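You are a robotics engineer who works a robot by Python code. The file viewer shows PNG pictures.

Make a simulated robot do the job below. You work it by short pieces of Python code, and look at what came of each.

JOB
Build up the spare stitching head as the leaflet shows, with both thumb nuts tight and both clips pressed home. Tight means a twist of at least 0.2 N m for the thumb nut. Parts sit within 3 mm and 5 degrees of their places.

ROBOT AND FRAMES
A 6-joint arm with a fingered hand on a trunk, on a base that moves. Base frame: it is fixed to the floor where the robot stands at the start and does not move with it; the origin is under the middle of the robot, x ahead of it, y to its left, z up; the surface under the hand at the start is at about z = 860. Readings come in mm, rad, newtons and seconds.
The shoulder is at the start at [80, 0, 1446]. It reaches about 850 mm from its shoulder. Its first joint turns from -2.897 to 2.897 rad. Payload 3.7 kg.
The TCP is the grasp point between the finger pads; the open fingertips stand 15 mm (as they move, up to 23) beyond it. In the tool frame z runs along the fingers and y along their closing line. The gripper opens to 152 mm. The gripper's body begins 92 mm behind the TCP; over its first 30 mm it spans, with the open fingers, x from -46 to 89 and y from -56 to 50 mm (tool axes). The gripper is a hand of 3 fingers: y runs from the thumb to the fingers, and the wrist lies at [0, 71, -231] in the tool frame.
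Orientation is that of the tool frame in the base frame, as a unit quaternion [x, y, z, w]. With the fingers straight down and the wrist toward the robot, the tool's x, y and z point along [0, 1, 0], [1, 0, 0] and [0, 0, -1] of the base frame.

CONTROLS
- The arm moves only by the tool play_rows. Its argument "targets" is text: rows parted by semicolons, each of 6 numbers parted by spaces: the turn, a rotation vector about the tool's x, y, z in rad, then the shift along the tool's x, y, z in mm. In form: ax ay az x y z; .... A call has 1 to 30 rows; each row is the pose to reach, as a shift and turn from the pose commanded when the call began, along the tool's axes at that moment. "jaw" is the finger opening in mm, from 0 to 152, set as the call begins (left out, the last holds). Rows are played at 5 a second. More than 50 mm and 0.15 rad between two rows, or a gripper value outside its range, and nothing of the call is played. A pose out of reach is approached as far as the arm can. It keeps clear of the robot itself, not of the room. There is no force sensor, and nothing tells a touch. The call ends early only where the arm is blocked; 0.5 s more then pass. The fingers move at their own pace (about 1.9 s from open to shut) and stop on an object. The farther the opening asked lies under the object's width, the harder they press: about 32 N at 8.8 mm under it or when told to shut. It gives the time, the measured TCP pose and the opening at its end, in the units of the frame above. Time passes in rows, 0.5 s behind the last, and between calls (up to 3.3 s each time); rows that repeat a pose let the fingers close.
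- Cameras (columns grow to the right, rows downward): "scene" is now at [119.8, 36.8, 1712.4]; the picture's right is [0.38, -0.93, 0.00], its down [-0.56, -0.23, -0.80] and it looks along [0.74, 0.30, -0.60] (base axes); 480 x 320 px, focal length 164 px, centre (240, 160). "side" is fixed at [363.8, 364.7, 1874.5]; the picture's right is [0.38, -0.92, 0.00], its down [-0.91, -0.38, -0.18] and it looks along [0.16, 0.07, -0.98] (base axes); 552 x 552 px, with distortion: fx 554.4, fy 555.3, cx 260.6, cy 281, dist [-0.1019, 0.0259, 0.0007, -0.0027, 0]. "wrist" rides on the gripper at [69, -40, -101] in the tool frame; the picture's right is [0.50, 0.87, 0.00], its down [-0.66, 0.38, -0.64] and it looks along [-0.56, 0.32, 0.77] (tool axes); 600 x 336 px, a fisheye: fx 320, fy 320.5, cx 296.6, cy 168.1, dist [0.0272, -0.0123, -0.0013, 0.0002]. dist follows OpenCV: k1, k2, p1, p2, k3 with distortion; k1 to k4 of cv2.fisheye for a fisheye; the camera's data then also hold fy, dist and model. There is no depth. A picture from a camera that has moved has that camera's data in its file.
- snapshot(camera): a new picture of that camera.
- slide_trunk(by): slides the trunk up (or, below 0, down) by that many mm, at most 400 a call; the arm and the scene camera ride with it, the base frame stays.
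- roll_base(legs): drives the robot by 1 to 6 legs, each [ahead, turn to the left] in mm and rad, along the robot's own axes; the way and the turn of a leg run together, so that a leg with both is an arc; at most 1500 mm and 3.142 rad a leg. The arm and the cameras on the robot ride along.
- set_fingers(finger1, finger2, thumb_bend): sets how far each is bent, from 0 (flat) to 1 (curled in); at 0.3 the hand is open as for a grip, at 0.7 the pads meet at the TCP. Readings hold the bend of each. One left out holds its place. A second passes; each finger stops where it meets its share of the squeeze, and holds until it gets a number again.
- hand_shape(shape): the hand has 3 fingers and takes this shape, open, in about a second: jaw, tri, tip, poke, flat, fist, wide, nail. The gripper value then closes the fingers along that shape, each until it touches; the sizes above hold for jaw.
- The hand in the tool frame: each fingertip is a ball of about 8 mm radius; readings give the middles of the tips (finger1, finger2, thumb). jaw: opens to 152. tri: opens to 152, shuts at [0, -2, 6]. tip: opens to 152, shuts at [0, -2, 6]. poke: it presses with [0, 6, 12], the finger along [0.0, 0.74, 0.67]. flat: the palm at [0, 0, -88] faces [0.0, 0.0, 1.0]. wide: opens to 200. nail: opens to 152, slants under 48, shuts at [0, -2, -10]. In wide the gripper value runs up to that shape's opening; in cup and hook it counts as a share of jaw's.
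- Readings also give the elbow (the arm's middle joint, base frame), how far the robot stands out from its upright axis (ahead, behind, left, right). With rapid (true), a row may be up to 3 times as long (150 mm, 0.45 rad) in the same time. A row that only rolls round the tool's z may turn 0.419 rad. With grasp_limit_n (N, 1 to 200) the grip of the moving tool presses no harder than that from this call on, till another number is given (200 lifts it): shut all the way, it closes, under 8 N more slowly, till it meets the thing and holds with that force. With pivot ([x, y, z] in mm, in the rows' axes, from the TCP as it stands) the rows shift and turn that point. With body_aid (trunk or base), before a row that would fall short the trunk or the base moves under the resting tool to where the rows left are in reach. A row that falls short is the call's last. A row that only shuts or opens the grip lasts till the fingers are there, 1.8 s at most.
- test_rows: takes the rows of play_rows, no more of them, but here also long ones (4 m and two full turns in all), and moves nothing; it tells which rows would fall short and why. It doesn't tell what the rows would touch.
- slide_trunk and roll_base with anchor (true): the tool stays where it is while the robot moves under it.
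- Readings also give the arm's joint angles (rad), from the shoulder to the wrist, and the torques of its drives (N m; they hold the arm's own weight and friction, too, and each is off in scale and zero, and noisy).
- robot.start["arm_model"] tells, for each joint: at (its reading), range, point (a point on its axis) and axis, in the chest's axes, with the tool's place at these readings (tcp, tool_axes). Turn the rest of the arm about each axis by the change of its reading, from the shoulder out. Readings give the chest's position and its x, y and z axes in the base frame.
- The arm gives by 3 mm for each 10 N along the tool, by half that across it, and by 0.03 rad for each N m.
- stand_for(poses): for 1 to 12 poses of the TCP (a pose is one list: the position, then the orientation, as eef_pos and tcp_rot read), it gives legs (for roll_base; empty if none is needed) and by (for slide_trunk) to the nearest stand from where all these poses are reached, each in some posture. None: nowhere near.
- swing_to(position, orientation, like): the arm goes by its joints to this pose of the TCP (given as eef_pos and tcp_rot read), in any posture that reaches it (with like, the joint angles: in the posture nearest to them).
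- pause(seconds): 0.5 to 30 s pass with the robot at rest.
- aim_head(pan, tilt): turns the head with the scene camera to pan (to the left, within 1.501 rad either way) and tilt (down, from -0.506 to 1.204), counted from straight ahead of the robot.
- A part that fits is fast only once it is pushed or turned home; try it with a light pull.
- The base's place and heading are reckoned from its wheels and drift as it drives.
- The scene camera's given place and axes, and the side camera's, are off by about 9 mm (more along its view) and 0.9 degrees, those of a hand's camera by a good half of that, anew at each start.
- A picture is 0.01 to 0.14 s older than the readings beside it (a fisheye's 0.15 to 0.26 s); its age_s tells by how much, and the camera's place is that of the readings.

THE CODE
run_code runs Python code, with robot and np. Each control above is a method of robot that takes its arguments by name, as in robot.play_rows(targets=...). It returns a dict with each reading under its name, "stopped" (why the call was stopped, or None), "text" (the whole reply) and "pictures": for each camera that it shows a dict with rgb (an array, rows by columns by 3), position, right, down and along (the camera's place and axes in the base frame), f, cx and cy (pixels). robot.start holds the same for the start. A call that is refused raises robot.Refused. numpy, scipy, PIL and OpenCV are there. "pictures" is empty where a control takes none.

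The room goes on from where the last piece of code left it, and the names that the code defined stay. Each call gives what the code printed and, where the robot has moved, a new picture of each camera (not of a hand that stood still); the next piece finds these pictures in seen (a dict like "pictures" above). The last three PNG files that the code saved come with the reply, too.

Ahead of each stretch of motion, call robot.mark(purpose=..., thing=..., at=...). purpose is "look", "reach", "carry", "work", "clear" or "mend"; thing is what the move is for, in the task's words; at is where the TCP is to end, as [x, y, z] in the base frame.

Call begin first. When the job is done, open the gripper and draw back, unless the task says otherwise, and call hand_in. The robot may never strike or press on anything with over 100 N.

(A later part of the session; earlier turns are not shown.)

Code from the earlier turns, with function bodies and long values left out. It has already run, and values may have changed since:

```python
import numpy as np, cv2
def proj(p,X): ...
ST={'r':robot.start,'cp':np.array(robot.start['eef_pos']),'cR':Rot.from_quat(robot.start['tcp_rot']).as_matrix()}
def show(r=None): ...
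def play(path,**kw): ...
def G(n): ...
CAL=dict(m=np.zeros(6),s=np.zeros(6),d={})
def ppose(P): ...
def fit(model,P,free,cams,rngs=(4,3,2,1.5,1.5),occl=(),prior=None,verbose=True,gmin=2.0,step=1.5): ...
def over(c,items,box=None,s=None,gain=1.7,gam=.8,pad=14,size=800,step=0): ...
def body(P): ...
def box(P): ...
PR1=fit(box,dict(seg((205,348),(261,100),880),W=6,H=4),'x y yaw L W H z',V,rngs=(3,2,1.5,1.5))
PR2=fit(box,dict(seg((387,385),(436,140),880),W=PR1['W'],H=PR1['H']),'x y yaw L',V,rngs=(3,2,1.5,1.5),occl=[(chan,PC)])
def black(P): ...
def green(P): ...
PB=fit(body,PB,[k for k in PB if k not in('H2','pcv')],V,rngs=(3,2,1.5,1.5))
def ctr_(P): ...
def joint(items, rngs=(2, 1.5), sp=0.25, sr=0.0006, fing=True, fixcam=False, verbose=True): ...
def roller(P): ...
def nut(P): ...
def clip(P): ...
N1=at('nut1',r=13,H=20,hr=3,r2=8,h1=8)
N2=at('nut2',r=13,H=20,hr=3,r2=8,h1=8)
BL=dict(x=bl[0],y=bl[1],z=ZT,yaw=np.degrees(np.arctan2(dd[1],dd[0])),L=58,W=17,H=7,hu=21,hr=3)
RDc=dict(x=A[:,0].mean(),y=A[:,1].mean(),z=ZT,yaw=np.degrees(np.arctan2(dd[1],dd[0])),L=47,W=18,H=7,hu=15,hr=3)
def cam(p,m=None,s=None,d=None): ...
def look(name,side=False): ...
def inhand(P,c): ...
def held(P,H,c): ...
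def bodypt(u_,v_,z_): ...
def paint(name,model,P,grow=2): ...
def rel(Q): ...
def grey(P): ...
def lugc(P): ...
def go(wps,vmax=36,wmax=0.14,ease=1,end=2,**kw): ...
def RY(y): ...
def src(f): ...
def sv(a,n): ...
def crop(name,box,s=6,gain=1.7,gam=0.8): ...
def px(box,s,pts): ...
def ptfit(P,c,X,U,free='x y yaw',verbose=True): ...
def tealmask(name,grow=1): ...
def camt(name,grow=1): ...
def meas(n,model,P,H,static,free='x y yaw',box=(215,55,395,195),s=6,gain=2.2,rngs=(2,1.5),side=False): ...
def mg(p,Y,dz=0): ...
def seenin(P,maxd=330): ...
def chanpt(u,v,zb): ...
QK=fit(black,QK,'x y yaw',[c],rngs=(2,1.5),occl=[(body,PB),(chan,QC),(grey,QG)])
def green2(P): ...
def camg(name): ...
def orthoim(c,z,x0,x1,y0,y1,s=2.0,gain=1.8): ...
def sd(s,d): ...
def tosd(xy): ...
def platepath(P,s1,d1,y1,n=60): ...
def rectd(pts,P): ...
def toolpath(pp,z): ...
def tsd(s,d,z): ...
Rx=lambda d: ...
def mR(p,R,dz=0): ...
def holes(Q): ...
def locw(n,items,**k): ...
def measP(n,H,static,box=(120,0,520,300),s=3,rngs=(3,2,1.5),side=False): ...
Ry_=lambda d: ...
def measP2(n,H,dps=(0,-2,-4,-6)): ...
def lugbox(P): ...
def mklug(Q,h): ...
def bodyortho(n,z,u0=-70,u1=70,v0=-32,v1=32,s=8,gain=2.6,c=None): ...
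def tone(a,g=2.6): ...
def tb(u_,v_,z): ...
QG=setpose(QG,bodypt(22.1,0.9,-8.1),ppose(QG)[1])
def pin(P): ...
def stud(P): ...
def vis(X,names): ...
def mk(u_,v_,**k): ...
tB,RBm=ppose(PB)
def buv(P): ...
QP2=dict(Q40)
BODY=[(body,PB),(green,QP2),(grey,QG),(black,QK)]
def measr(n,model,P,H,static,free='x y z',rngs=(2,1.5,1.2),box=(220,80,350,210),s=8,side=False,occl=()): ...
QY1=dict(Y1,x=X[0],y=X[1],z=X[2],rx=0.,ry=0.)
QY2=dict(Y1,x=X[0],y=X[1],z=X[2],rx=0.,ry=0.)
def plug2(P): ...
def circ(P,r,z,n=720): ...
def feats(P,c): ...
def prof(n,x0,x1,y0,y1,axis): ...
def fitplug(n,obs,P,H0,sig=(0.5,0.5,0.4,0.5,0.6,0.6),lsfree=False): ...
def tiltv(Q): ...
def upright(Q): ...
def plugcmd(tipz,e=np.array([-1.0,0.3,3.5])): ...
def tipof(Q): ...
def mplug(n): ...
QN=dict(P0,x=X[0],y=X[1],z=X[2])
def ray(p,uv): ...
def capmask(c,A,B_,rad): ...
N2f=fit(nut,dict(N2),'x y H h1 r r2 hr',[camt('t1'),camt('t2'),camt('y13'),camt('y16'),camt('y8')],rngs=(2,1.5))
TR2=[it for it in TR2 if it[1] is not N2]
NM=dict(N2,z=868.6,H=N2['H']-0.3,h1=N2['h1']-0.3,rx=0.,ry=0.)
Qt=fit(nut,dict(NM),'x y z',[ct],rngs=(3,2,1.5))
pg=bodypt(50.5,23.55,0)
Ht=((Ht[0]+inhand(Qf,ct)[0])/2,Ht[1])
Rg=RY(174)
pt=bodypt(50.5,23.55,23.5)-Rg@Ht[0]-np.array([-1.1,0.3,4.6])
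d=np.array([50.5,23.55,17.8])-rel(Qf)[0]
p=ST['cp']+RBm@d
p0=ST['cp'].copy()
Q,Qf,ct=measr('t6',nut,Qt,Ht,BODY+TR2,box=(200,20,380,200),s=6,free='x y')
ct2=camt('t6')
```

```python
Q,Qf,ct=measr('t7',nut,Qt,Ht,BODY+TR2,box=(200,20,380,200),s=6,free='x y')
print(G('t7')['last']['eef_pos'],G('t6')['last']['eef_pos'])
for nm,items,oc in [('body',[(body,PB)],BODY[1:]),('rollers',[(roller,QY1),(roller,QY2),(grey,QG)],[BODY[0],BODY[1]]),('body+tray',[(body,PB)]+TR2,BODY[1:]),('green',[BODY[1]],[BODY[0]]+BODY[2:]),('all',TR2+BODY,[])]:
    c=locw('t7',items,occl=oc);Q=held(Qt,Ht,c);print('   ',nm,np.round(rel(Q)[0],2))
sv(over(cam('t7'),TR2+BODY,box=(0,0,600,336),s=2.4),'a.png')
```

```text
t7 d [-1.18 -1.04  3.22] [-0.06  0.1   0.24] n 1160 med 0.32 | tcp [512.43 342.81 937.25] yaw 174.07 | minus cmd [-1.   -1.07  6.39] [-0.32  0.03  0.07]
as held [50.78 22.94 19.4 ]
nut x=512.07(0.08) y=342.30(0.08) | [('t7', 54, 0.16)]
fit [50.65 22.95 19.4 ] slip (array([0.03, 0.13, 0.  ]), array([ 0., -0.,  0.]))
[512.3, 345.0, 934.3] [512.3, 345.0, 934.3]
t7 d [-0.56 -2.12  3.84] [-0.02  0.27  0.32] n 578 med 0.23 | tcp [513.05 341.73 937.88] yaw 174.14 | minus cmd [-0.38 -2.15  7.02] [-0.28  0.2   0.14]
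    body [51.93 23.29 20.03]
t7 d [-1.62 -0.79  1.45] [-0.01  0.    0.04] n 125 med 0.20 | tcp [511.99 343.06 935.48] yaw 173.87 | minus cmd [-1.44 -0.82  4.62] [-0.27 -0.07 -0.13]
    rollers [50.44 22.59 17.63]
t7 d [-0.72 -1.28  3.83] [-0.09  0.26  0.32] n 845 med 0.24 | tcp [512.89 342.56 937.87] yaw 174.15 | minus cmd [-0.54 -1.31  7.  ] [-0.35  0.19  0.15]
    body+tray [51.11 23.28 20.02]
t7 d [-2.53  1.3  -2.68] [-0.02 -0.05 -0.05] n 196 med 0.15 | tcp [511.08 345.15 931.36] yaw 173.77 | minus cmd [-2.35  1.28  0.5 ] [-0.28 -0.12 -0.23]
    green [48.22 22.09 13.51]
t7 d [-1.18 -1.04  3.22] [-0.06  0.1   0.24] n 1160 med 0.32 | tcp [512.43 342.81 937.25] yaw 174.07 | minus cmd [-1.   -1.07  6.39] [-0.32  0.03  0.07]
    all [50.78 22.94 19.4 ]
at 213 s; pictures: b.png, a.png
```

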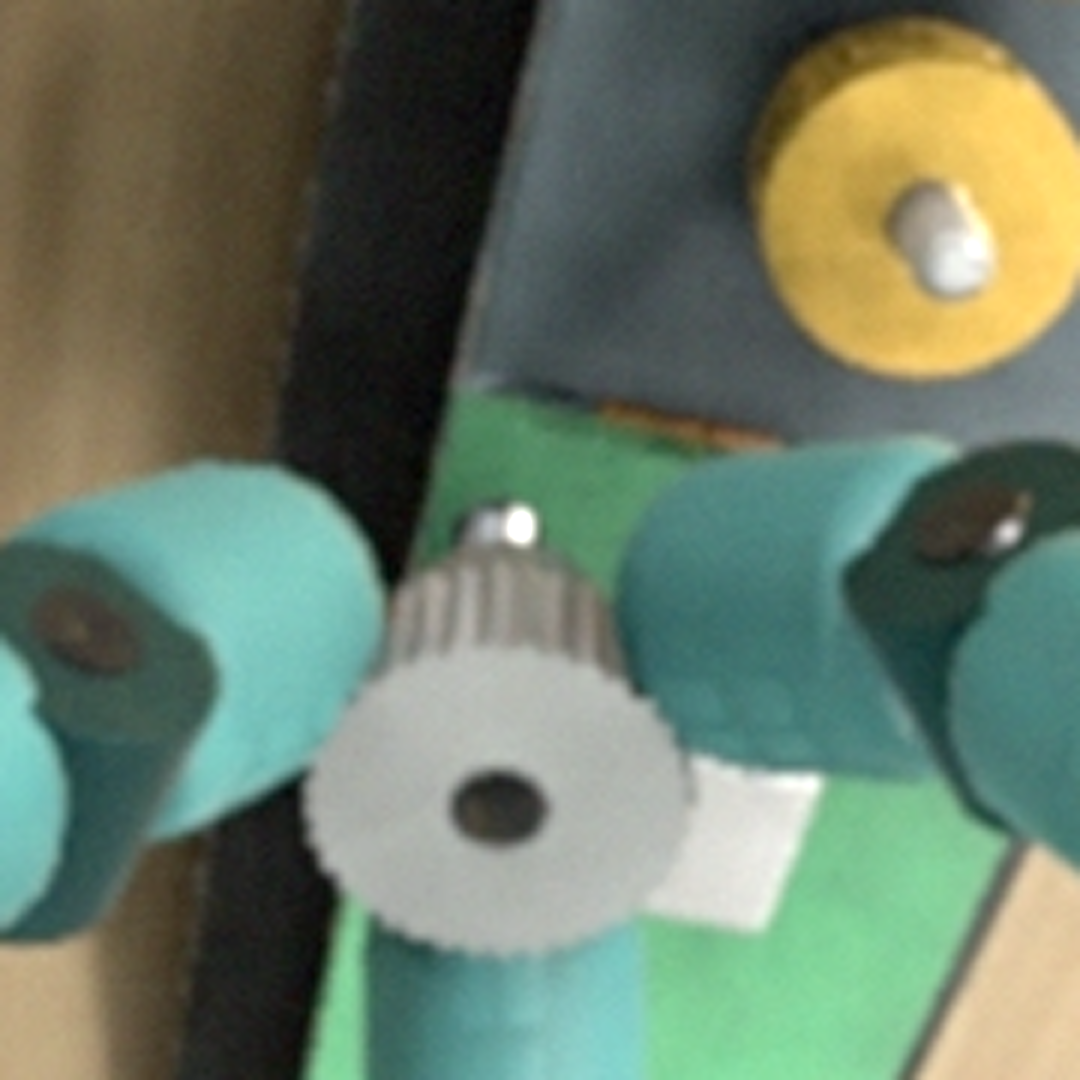

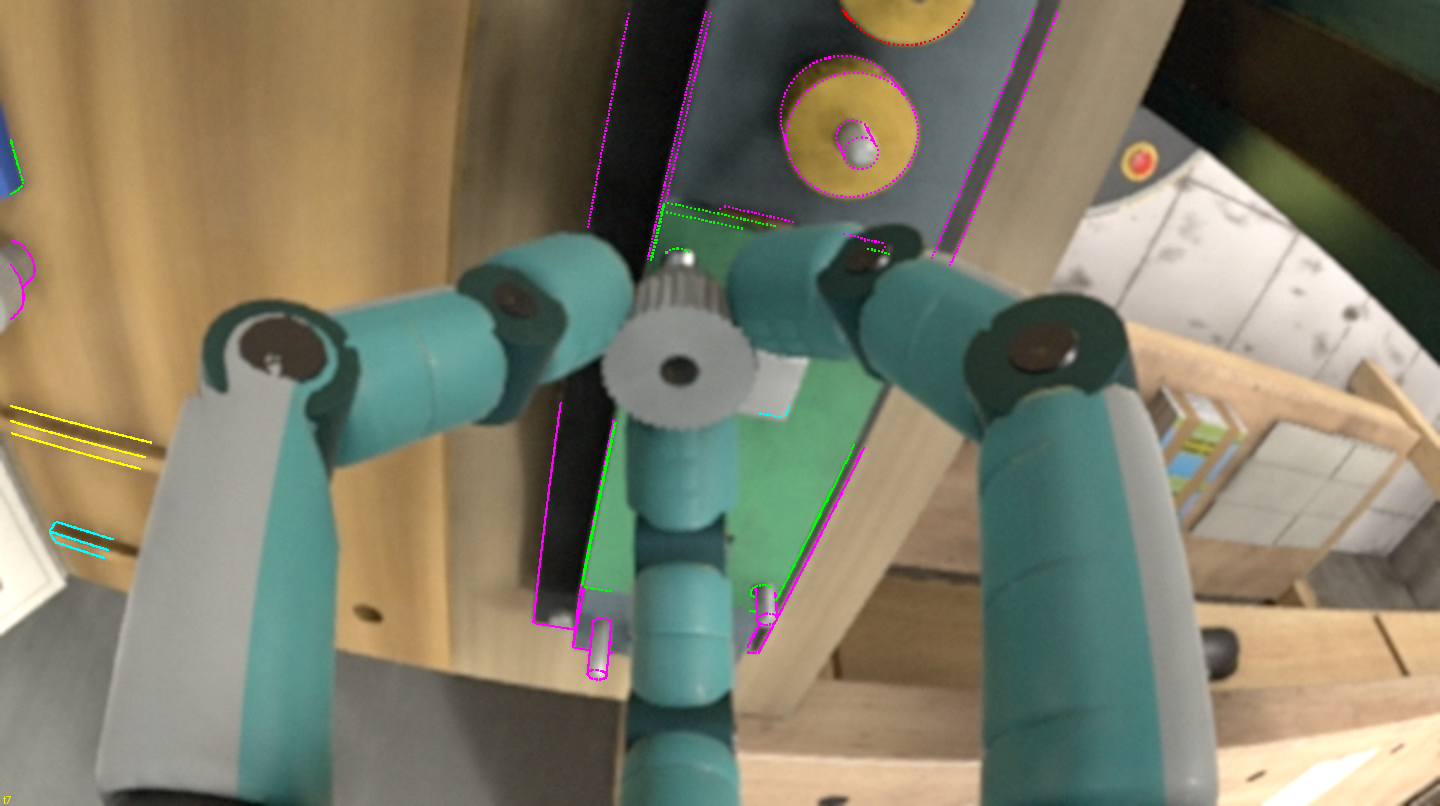

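```python
import copy,time
print(PR1)
def body2(P):
    S=body(P);return S[:3]+S[4:]
BK=dict(PB=copy.deepcopy(PB),QP2=dict(QP2),QG=dict(QG),QK=dict(QK),QY1=dict(QY1),QY2=dict(QY2),d=copy.deepcopy(CAL['d']))
PB2=dict(PB);X=bodypt((PB['u0']+PB['u1'])/2,0,-PB['H']-PB['H2'])
BS=dict(x=X[0],y=X[1],z=X[2],yaw=PB['yaw'],L=PB['u1']-PB['u0']+2*PB['e'],W=PB['W']+2*PB['e2'],H=PB['H2'])
QP3=dict(QP2);QG3=dict(QG);QK3=dict(QK);R1=dict(QY1);R2=dict(QY2);PR1b=dict(PR1);PR2b=dict(PR2)
V0=['p38','p39','p40','y5','y6','y7','y8'];V1=['y13','y14','y16','y17'];V2=['n7','n8','n10','n11','n12','t5','t7'];V3=['y9','y10','n1','n2','t1','t2','t4']
for v in V0[:3]: G(v)['fm']=G(v).get('fm0',G(v)['fm'])
allv=V0+V1+V2+V3
ob=[(body2,PB2),(box,BS),(green,QP3),(grey,QG3),(black,QK3)] if callable(box) else None
print(callable(box))
def oc(P,extra=()): return [it for it in ob+list(extra) if it[1] is not P]
items=[(body2,PB2,'x y z yaw W u0 u1 H pl hu pv ph r1u r2u rh s1u s2u sv sh'.split(),allv,oc(PB2)),
(box,BS,'x y z yaw L W H'.split(),allv,oc(BS)),
(green,QP3,'x y z yaw L W H'.split(),allv,oc(QP3)),
(grey,QG3,'x y z'.split(),['p38','p40','y5','y6','y7','y8','t5','t7','t1','t2','t4'],oc(QG3)),
(black,QK3,'x y z'.split(),['p39','p40','n7','n8','n10','n11','n12'],oc(QK3)),
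(roller,R1,'x y r H'.split(),V1+['t5','t7'],ob),(roller,R2,'x y r H'.split(),['y17','t5','t7','t1','t4'],ob),
(box,PR1b,'x y z yaw'.split(),allv,[]),(box,PR2b,'x y z yaw'.split(),allv,[])]
t0=time.time();joint(items,rngs=(2.5,1.5),sp=1.0,sr=0.0025,fing=False,fixcam=True);print(time.time()-t0)
```

```text
{'x': 674.8917630142702, 'y': 574.4197013032219, 'z': 868.8390836379313, 'yaw': 10.427128481914673, 'L': 99.71935687326655, 'W': 7.591291537973206, 'H': 6.089452210589673}
True
mount [ 0.34  6.06 -1.05] [-0.24  0.43  0.08] +- [0. 0. 0.] [0. 0. 0.] fing [ 2.74 -0.03 10.57] side [-0.84 -4.16  4.93] [-0.33 -0.29  0.05]
   n1 [ 0.75  0.13 -0.6 ] [-0.01  0.02 -0.01]
   n10 [-0.03  0.1   1.52] [-0.02 -0.04  0.02]
   n11 [-0.39  0.95  1.25] [-0.06 -0.01  0.02]
   n12 [-0.78  0.9  -0.22] [-0.08  0.06 -0.03]
   n2 [ 0.26 -0.43  0.4 ] [-0.02  0.05 -0.08]
   n7 [-0.23  0.15  1.9 ] [-0.05  0.07 -0.02]
   n8 [-0.04  0.02  0.14] [-0.06  0.01  0.02]
   p38 [-0.84  2.65 -5.2 ] [ 0.02 -0.09  0.12]
   p39 [ 1.3   0.2  -0.83] [ 0.05 -0.01  0.  ]
   p40 [-0.34  0.51 -1.42] [ 0.   -0.11 -0.02]
   t1 [0.38 0.18 0.22] [-0.06  0.12 -0.02]
   t2 [-0.62 -0.2   0.34] [0.04 0.02 0.04]
   t4 [ 0.73 -0.07 -1.29] [-0.06 -0.07  0.05]
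   t5 [-0.53  1.04  0.79] [0.02 0.08 0.11]
   t7 [-0.97 -1.07  2.34] [0.05 0.08 0.19]
   y10 [ 0.2  -0.51 -0.18] [ 0.07 -0.    0.02]
   y13 [-0.44 -1.08 -0.49] [ 0.03  0.06 -0.03]
   y14 [-0.03 -0.31 -0.61] [ 0.07 -0.03  0.04]
   y16 [-0.47  1.02  0.38] [0.06 0.02 0.04]
   y17 [ 0.37 -0.76 -1.21] [ 0.06  0.02 -0.01]
   y5 [ 0.01 -0.13 -0.28] [ 0.05  0.05 -0.04]
   y6 [ 0.72 -1.7  -0.33] [ 0.01  0.05 -0.12]
   y7 [ 0.39 -0.4  -0.44] [ 0.01  0.1  -0.13]
   y8 [0.03 0.48 0.18] [ 0.05 -0.04 -0.02]
   y9 [ 0.47 -1.69  0.51] [-0.05  0.08 -0.04]
body2 x=480.76 y=387.60 z=896.40 yaw=-79.55 W=57.94 u0=-104.82 u1=134.90 H=21.59 pl=125.61 hu=-87.07 pv=21.09 ph=18.73 r1u=87.03 r2u=117.56 rh=19.78 s1u=-50.95 s2u=50.08 sv=23.59 sh=14.79 [('p38', 103, 0.36), ('p39', 205, 0.18), ('p40', 237, 0.23), ('y5', 196, 0.24), ('y6', 177, 0.33), ('y7', 167, 0.27), ('y8', 187, 0.45), ('y13', 271, 0.29), ('y14', 291, 0.35), ('y16', 298, 0.28), ('y17', 336, 0.27), ('n7', 69, 0.38), ('n8', 48, 0.32), ('n10', 41, 0.38), ('n11', 39, 0.49), ('n12', 69, 0.35), ('t5', 339, 0.25), ('t7', 335, 0.22), ('y9', 146, 0.13), ('y10', 135, 0.12), ('n1', 165, 0.15), ('n2', 134, 0.13), ('t1', 271, 0.2), ('t2', 205, 0.18), ('t4', 269, 0.21)]
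box x=483.36 y=373.04 z=864.89 yaw=-79.55 L=284.70 W=88.96 H=8.64 [('p38', 185, 0.2), ('p39', 231, 0.15), ('p40', 213, 0.15), ('y5', 259, 0.15), ('y6', 253, 0.18), ('y7', 247, 0.21), ('y8', 217, 0.23), ('y13', 270, 0.11), ('y14', 277, 0.1), ('y16', 290, 0.11), ('y17', 281, 0.12), ('n7', 93, 0.11), ('n8', 90, 0.09), ('n10', 90, 0.1), ('n11', 88, 0.1), ('n12', 74, 0.11), ('t5', 245, 0.22), ('t7', 240, 0.21), ('y9', 120, 0.08), ('y10', 111, 0.11), ('n1', 99, 0.16), ('n2', 91, 0.14), ('t1', 84, 0.19), ('t2', 94, 0.23), ('t4', 92, 0.25)]
green x=481.30 y=388.00 z=896.88 yaw=100.35 L=121.93 W=58.43 H=4.20 [('p38', 135, 0.09), ('p39', 172, 0.09), ('p40', 220, 0.1), ('y5', 85, 0.09), ('y6', 100, 0.16), ('y7', 108, 0.19), ('y8', 122, 0.16), ('y13', 149, 0.13), ('y14', 169, 0.13), ('y16', 217, 0.12), ('y17', 218, 0.13), ('n7', 133, 0.28), ('n8', 153, 0.3), ('n10', 158, 0.27), ('n11', 157, 0.23), ('n12', 132, 0.19), ('t5', 201, 0.23), ('t7', 196, 0.17), ('t1', 217, 0.23), ('t2', 202, 0.18), ('t4', 233, 0.19)]
grey x=485.16 y=366.82 z=888.05 [('p38', 15, 0.14), ('p40', 16, 0.27), ('y5', 20, 0.14), ('y6', 29, 0.19), ('y7', 34, 0.31), ('y8', 40, 0.51), ('t5', 5, 0.21), ('t7', 7, 0.09), ('t1', 79, 0.16), ('t2', 79, 0.46), ('t4', 79, 0.16)]
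black x=475.80 y=415.30 z=887.92 [('p39', 37, 0.3), ('p40', 31, 0.12), ('n7', 54, 0.19), ('n8', 65, 0.22), ('n10', 60, 0.21), ('n11', 66, 0.34), ('n12', 67, 0.24)]
roller x=501.91 y=272.09 r=12.06 H=12.04 [('y13', 94, 0.17), ('y14', 93, 0.15), ('y16', 90, 0.14), ('y17', 90, 0.17), ('t5', 26, 0.11), ('t7', 23, 0.12)]
roller x=496.61 y=302.11 r=12.05 H=11.91 [('y17', 82, 0.21), ('t5', 94, 0.12), ('t7', 94, 0.16), ('t1', 73, 0.2), ('t4', 71, 0.19)]
box x=675.55 y=574.27 z=868.61 yaw=10.59 [('p38', 221, 0.13), ('p39', 111, 0.19), ('p40', 158, 0.16), ('y5', 104, 0.19), ('y6', 97, 0.17), ('y7', 57, 0.15), ('y17', 23, 0.2), ('n7', 196, 0.16), ('n8', 179, 0.14), ('n10', 169, 0.17), ('n11', 176, 0.16), ('n12', 167, 0.2), ('t5', 70, 0.1), ('t7', 76, 0.08), ('y9', 179, 0.17), ('y10', 151, 0.2), ('n1', 187, 0.31), ('n2', 137, 0.31), ('t1', 128, 0.1), ('t2', 118, 0.24), ('t4', 118, 0.13)]
box x=688.33 y=505.61 z=867.42 yaw=10.51 [('p38', 170, 0.25), ('p39', 214, 0.41), ('p40', 214, 0.4), ('y6', 4, 0.98), ('y7', 3, 0.66), ('y16', 1, 0.17), ('n7', 70, 0.42), ('n8', 51, 0.43), ('n10', 52, 0.52), ('n11', 46, 0.45), ('n12', 42, 0.34), ('t5', 149, 0.35), ('t7', 141, 0.33), ('y9', 14, 0.51), ('y10', 20, 0.73), ('n1', 73, 0.4), ('n2', 68, 0.13), ('t1', 144, 0.27), ('t2', 148, 0.32), ('t4', 144, 0.26)]
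55.852893114089966
at 213 s; pictures: none, as the robot has not moved
```

```python
PB.update(PB2);tB,RBm=ppose(PB)
X=bodypt(PB['hu'],0,0);QN.update(x=X[0],y=X[1],z=X[2])
BODY=[(body2,PB),(box,BS),(green,QP3),(grey,QG3),(black,QK3),(roller,R1),(roller,R2),(plug2,QN)]
PR1.update(PR1b);TR2=[it for it in TR2 if it[1] is not PR2]
for P_,m_,fr,vs in [(N1,nut,'x y',['t1','t2','t4','y13','y14','y8','y6']),(BL,clip,'x y yaw',['t1','t2','t4','y13','y14','y8','y6','y5']),(RDc,clip,'x y yaw L W H hu',['p39','p40','y16','y14'])]:
    P_.update(fit(m_,dict(P_),fr,[camg(v) for v in vs],rngs=(2,1.5)))
for n in ('t5','t7'):
    c=locw(n,TR2+BODY);Q=held(Qt,Ht,c);Qf=fit(nut,Q,'x y',[camt(n)],rngs=(2,1.5));print(n,np.round(rel(Qf)[0],2))
    S_=fit(stud,mk(50.08,23.59,r=2.9,h=14.8,z0=4.7),'x y',[camt(n)],rngs=(2,1.5),occl=[(nut,Qf)]) if False else None
S2=mk(PB['s2u'],PB['sv'],r=2.95,h=14.8,z0=4.7)
S2=fit(stud,S2,'x y h',[camg(n) for n in ('p40','y5','y6','y7','y8','y13','y14','y16','y17','t1','t4')],rngs=(2,1.5,1.2));print(buv(S2))
S1=mk(PB['s1u'],-PB['sv'],r=2.95,h=14.8,z0=4.7)
S1=fit(stud,S1,'x y h',[camg(n) for n in ('n7','n8','n10','n12','t5','t7','y13','y17')],rngs=(2,1.5,1.2));print(buv(S1))
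ims=[]
for n,P in [('p40',S2),('y7',S2),('y14',S2),('y17',S2),('t5',S2),('t7',S2),('n7',S1),('n10',S1)]:
    c=cam(n);c['fm']=np.zeros((336,600),bool);U=proj(c,np.array([ctr_(P)+[0,0,10]]))[0];b=(int(U[0])-18,int(U[1])-24,int(U[0])+18,int(U[1])+24)
    ims.append(np.array(over(c,[(stud,P)],box=b,s=9))[:432,:324])
sv(np.vstack([np.hstack(ims[:4]),np.hstack(ims[4:])]),'a.png')
```

```text
nut x=713.09(0.05) y=434.15(0.06) | [('t1', 126, 0.14), ('t2', 129, 0.21), ('t4', 126, 0.23), ('y13', 131, 0.19), ('y14', 133, 0.19), ('y8', 77, 0.48), ('y6', 131, 0.35)]
clip x=723.62(0.06) y=378.28(0.06) yaw=-70.40(0.18) | [('t1', 65, 0.24), ('t2', 76, 0.17), ('t4', 51, 0.19), ('y13', 117, 0.12), ('y14', 101, 0.17), ('y8', 179, 0.3), ('y6', 188, 0.08), ('y5', 187, 0.16)]
clip x=624.73(0.12) y=239.59(0.15) yaw=-81.95(0.24) L=48.32(0.35) W=16.07(0.12) H=7.18(0.15) hu=15.03(0.15) | [('p39', 94, 0.17), ('p40', 111, 0.12), ('y16', 22, 0.17), ('y14', 14, 0.12)]
t5 d [-0.48  1.03  1.06] [-0.07  0.02  0.14] n 1054 med 0.20 | tcp [513.81 341.94 940.84] yaw 174.07 | minus cmd [ 0.38 -1.93  9.98] [-0.26 -0.11  0.07]
nut x=513.50(0.08) y=341.46(0.07) | [('t5', 56, 0.16)]
t5 [51.32 23.82 22.97]
t7 d [-0.92 -1.1   2.56] [-0.01  0.05  0.21] n 1011 med 0.18 | tcp [512.69 342.75 936.59] yaw 174.04 | minus cmd [-0.74 -1.12  5.73] [-0.27 -0.02  0.04]
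nut x=512.34(0.08) y=342.26(0.08) | [('t7', 55, 0.16)]
t7 [50.32 22.83 18.72]
stud x=513.08(0.06) y=342.61(0.08) h=14.71(0.13) | [('p40', 33, 0.23), ('y5', 34, 0.5), ('y6', 34, 0.69), ('y7', 34, 0.79), ('y8', 31, 0.74), ('y13', 27, 0.4), ('y14', 30, 0.35), ('y16', 36, 0.5), ('y17', 33, 0.56), ('t1', 31, 0.26), ('t4', 32, 0.31)]
[50.11 23.62  0.  ]
stud x=448.36(0.08) y=433.37(0.12) h=14.88(0.23) | [('n7', 31, 0.37), ('n8', 31, 0.36), ('n10', 33, 0.32), ('n12', 30, 0.55), ('t5', 32, 0.39), ('t7', 30, 0.54), ('y13', 24, 0.47), ('y17', 26, 0.38)]
[-50.89 -23.56   0.  ]
at 213 s; pictures: a.png
```

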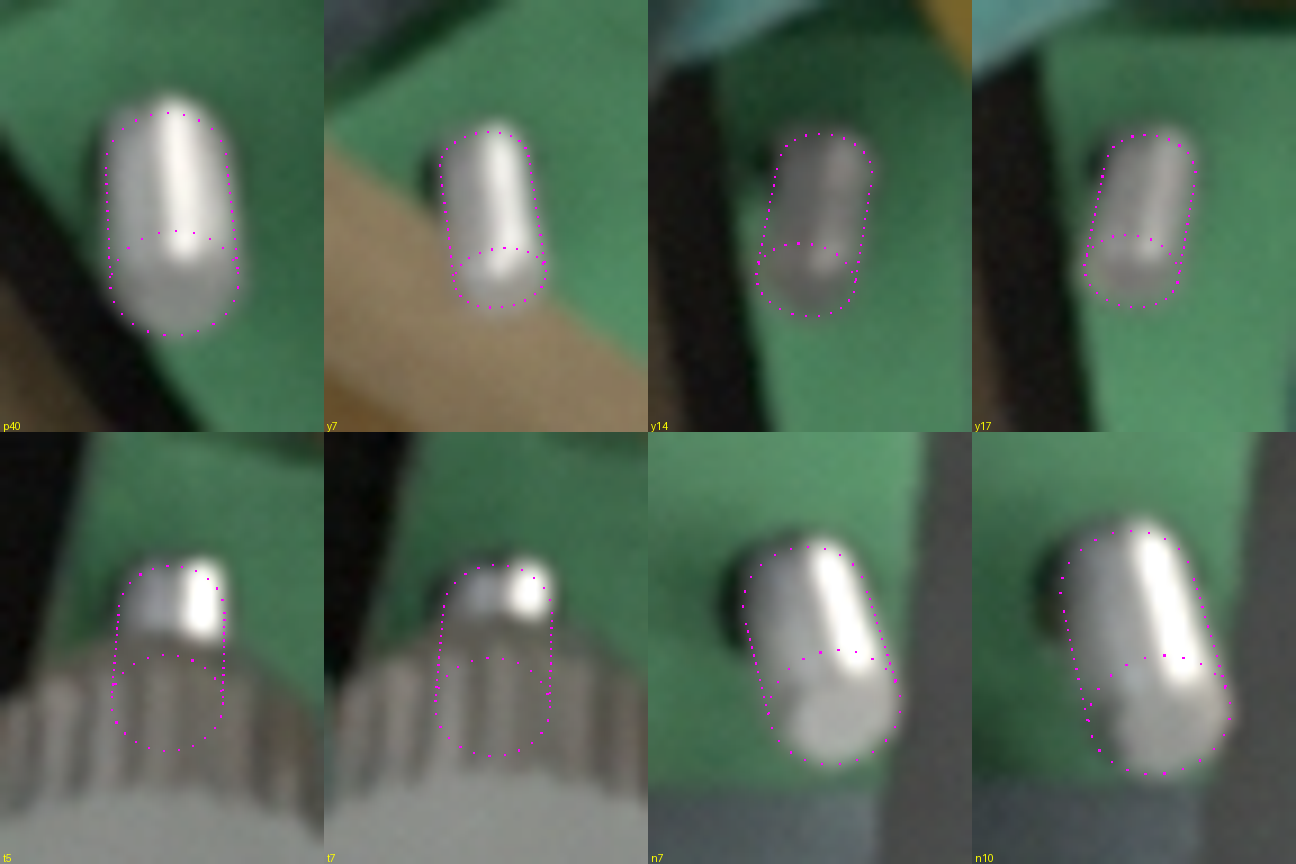

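```python
ST2=np.array([50.1,23.7]);ST1=np.array([-50.9,-23.5])
d=RBm@np.array([-0.2,0.75,-2.3]);p0=ST['cp'].copy()
r=play([(p0+d*s,ST['cR']) for s in (0.65,1.0)]);show()
Q,Qf,ct=measr('t8',nut,Qt,Ht,BODY+TR2,box=(220,60,350,190),s=8,free='x y')
```

```text
t 213.5 stopped None p [512.  345.4 933.3] yaw 174.1 tilt 0.2 err [-2.13  1.19  4.74] [-0.17 -0.15  0.09] gap 24.3 bend [0.65, 0.65, 0.64] tips [[16.3, 8.6, 5.2], [-15.4, 8.4, 4.7], [0.0, -18.0, 4.8]] q [0.262, -0.08, 0.0, 2.037, -0.305, -1.325, -2.698] chest [131.5, 213.1, 1439.5]
t8 d [0.6  1.68 0.31] [-0.05  0.    0.03] n 999 med 0.19 | tcp [512.9  343.97 932.97] yaw 174.01 | minus cmd [-1.24 -0.24  4.41] [-0.23 -0.01  0.01]
as held [49.27 23.24 15.11]
nut x=512.55(0.08) y=343.55(0.08) | [('t8', 56, 0.24)]
fit [49.09 23.27 15.11] slip (array([0.05, 0.18, 0.  ]), array([-0., -0.,  0.]))
at 214 s; pictures: scene, wrist, side, a.png, b.png
```

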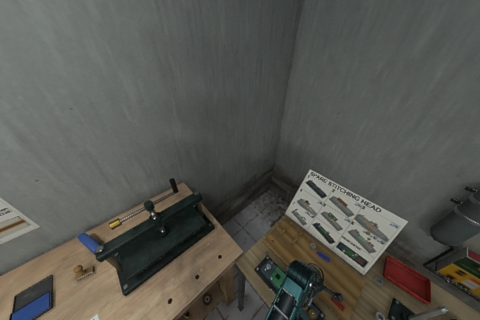

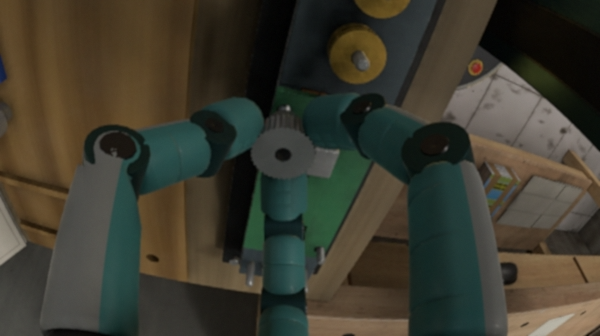

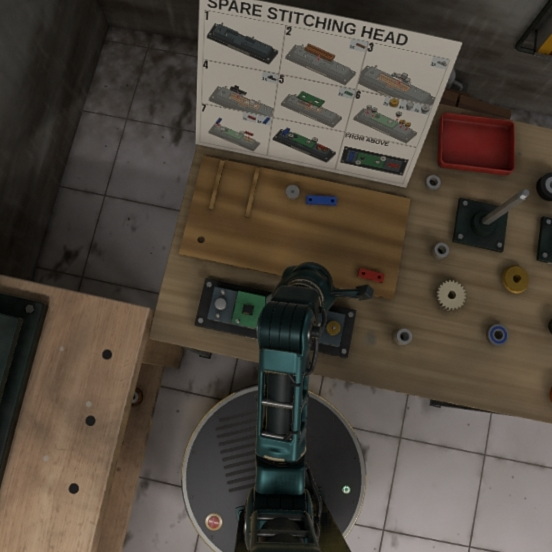

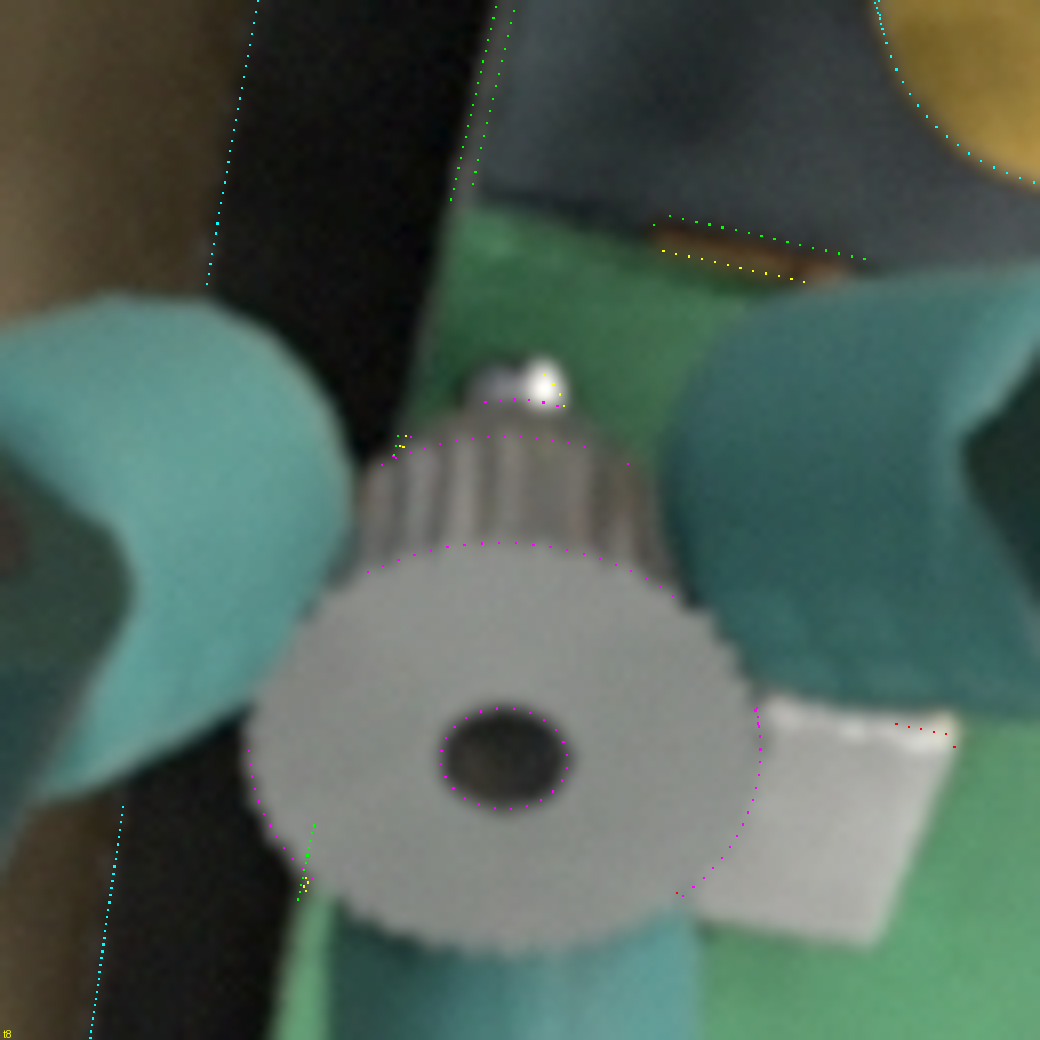

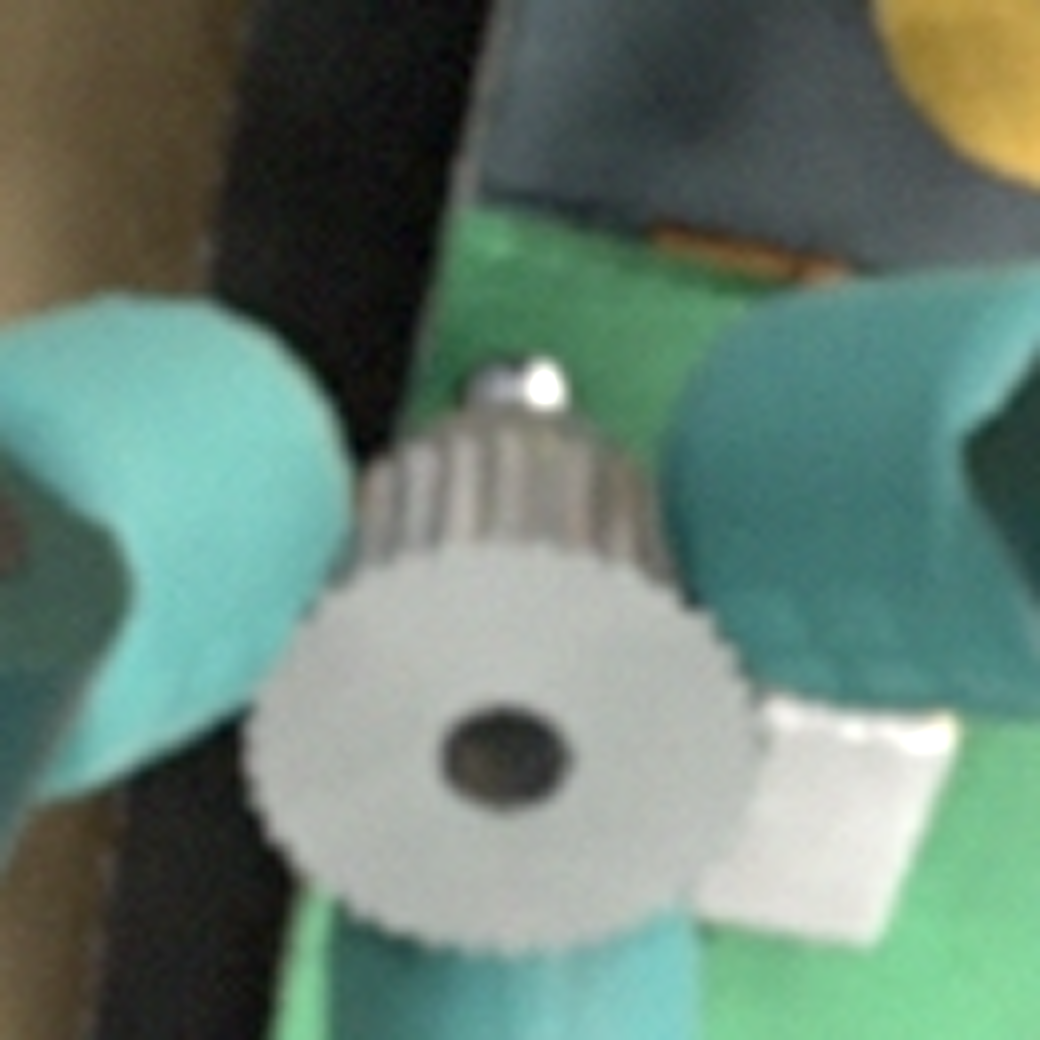

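```python
p0=ST['cp'].copy()
r=play([(p0+RBm@np.array(d),ST['cR']) for d in ([0.7,0.4,-0.2],[0.7,0.4,-1.2],[0.7,0.4,-2.2])]);show()
Q,Qf,ct=measr('t9',nut,Qt,Ht,BODY+TR2,box=(220,60,350,190),s=8,free='x y z rx ry')
def tq(): print('torques',ST['r']['joint torques'])
tq()
```

```text
t 214.5 stopped None p [514.6 344.  929. ] yaw 174.1 tilt 0.2 err [-0.05  0.41  2.64] [-0.17 -0.15  0.09] gap 24.3 bend [0.65, 0.65, 0.64] tips [[16.3, 8.6, 5.2], [-15.4, 8.4, 4.7], [0.0, -18.0, 4.8]] q [0.265, -0.079, 0.0, 2.026, -0.304, -1.314, -2.7] chest [131.4, 213.1, 1439.5]
t9 d [ 0.73 -0.02  0.41] [-0.01  0.05 -0.01] n 969 med 0.20 | tcp [513.92 343.42 930.6 ] yaw 174.01 | minus cmd [-0.73 -0.17  4.24] [-0.21 -0.04  0.01]
as held [49.99 24.16 12.73]
nut x=513.65(0.31) y=342.94(0.63) z=909.43(0.59) rx=0.06(0.75) ry=-0.16(1.06) | [('t9', 54, 0.14)]
fit [49.89 24.24 13.03] slip (array([0.09, 0.09, 0.3 ]), array([ 0.3 ,  0.07, -0.  ]))
torques [-0.31, 6.27, -0.79, 5.75, -0.15, 0.67, -0.05]
at 215 s; pictures: scene, wrist, side, a.png, b.png
```

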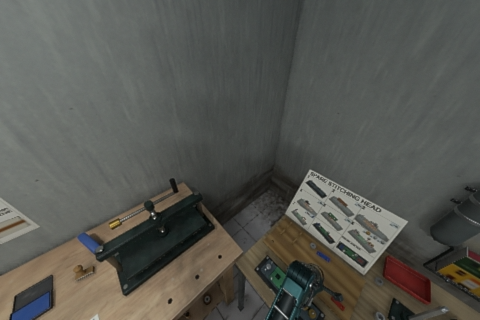

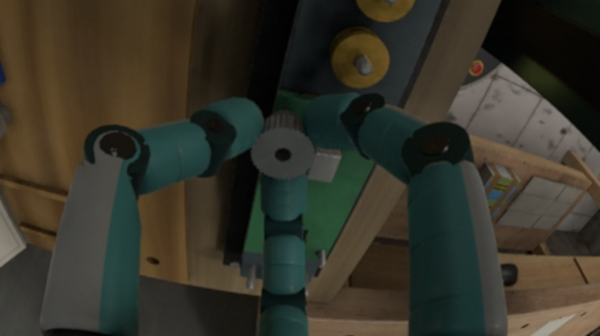

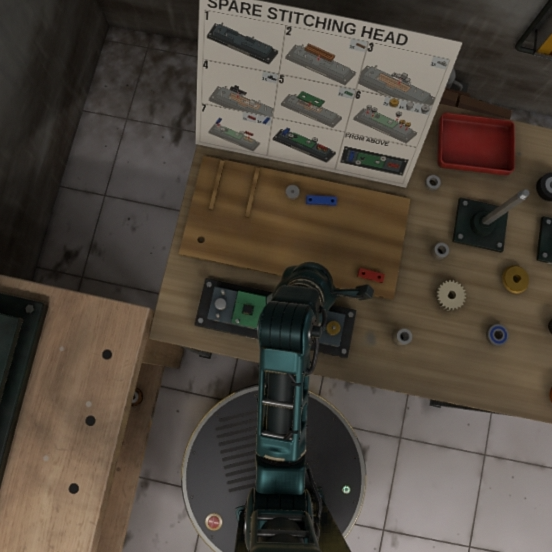

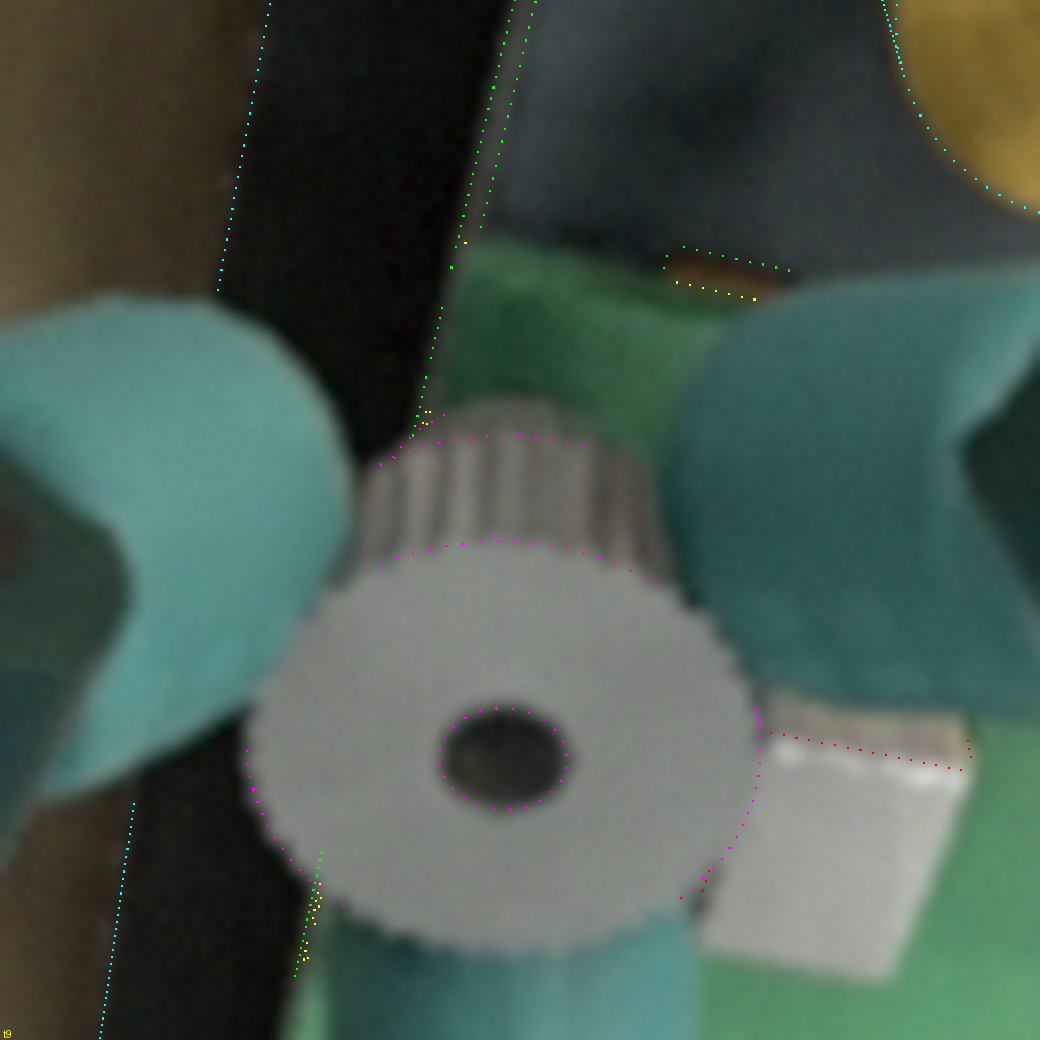

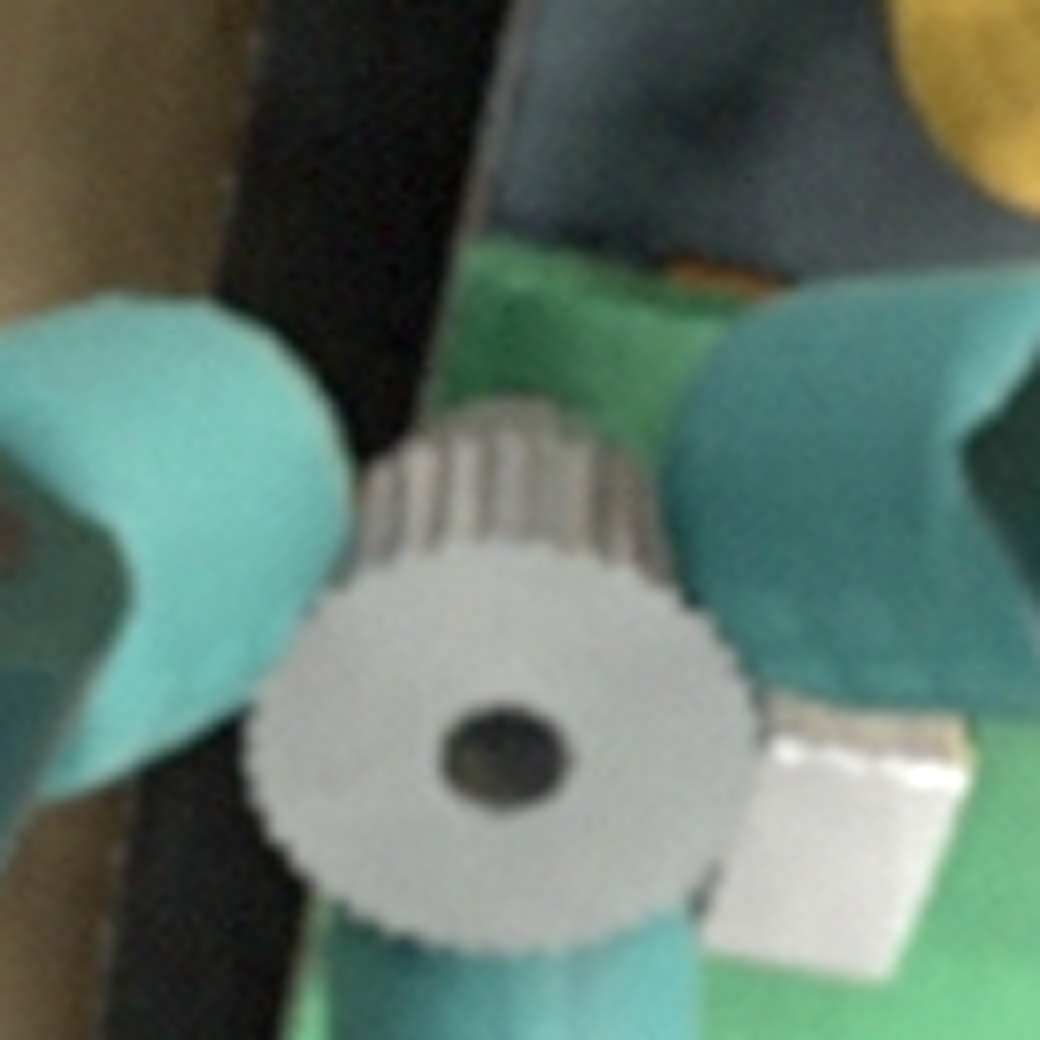

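```python
p0=ST['cp'].copy()
r=play([(p0+RBm@np.array(d),ST['cR']) for d in ([0.0,-0.2,-1.3],[0.0,-0.3,-2.6],[0.0,-0.3,-3.5])]);show();tq()
Q,Qf,ct=measr('t10',nut,Qt,Ht,BODY+TR2,box=(220,60,350,190),s=8,free='x y z rx ry')
```

```text
t 215.3 stopped None p [514.9 343.6 928. ] yaw 174.1 tilt 0.2 err [0.54 0.06 5.14] [-0.17 -0.15  0.09] gap 24.4 bend [0.65, 0.65, 0.64] tips [[16.3, 8.6, 5.2], [-15.4, 8.4, 4.7], [0.0, -18.0, 4.8]] q [0.264, -0.084, 0.0, 2.019, -0.305, -1.302, -2.695] chest [131.6, 213.2, 1439.5]
torques [-0.55, 4.77, -1.54, 6.27, -0.23, 0.53, -0.01]
t10 d [-0.41  0.13  0.06] [-0.14  0.01  0.09] n 972 med 0.21 | tcp [512.96 343.2  927.5 ] yaw 174.01 | minus cmd [-1.4  -0.34  4.63] [-0.24 -0.05  0.01]
as held [50.05 23.17  9.63]
nut x=513.03(0.25) y=342.32(0.69) z=906.67(0.60) rx=-0.39(0.88) ry=-0.76(0.84) | [('t10', 53, 0.1)]
fit [50.39 23.52 10.27] slip (array([ 0.33, -0.36,  0.64]), array([-0.12, -0.52, -0.  ]))
at 215 s; pictures: scene, wrist, side, a.png, b.png
```

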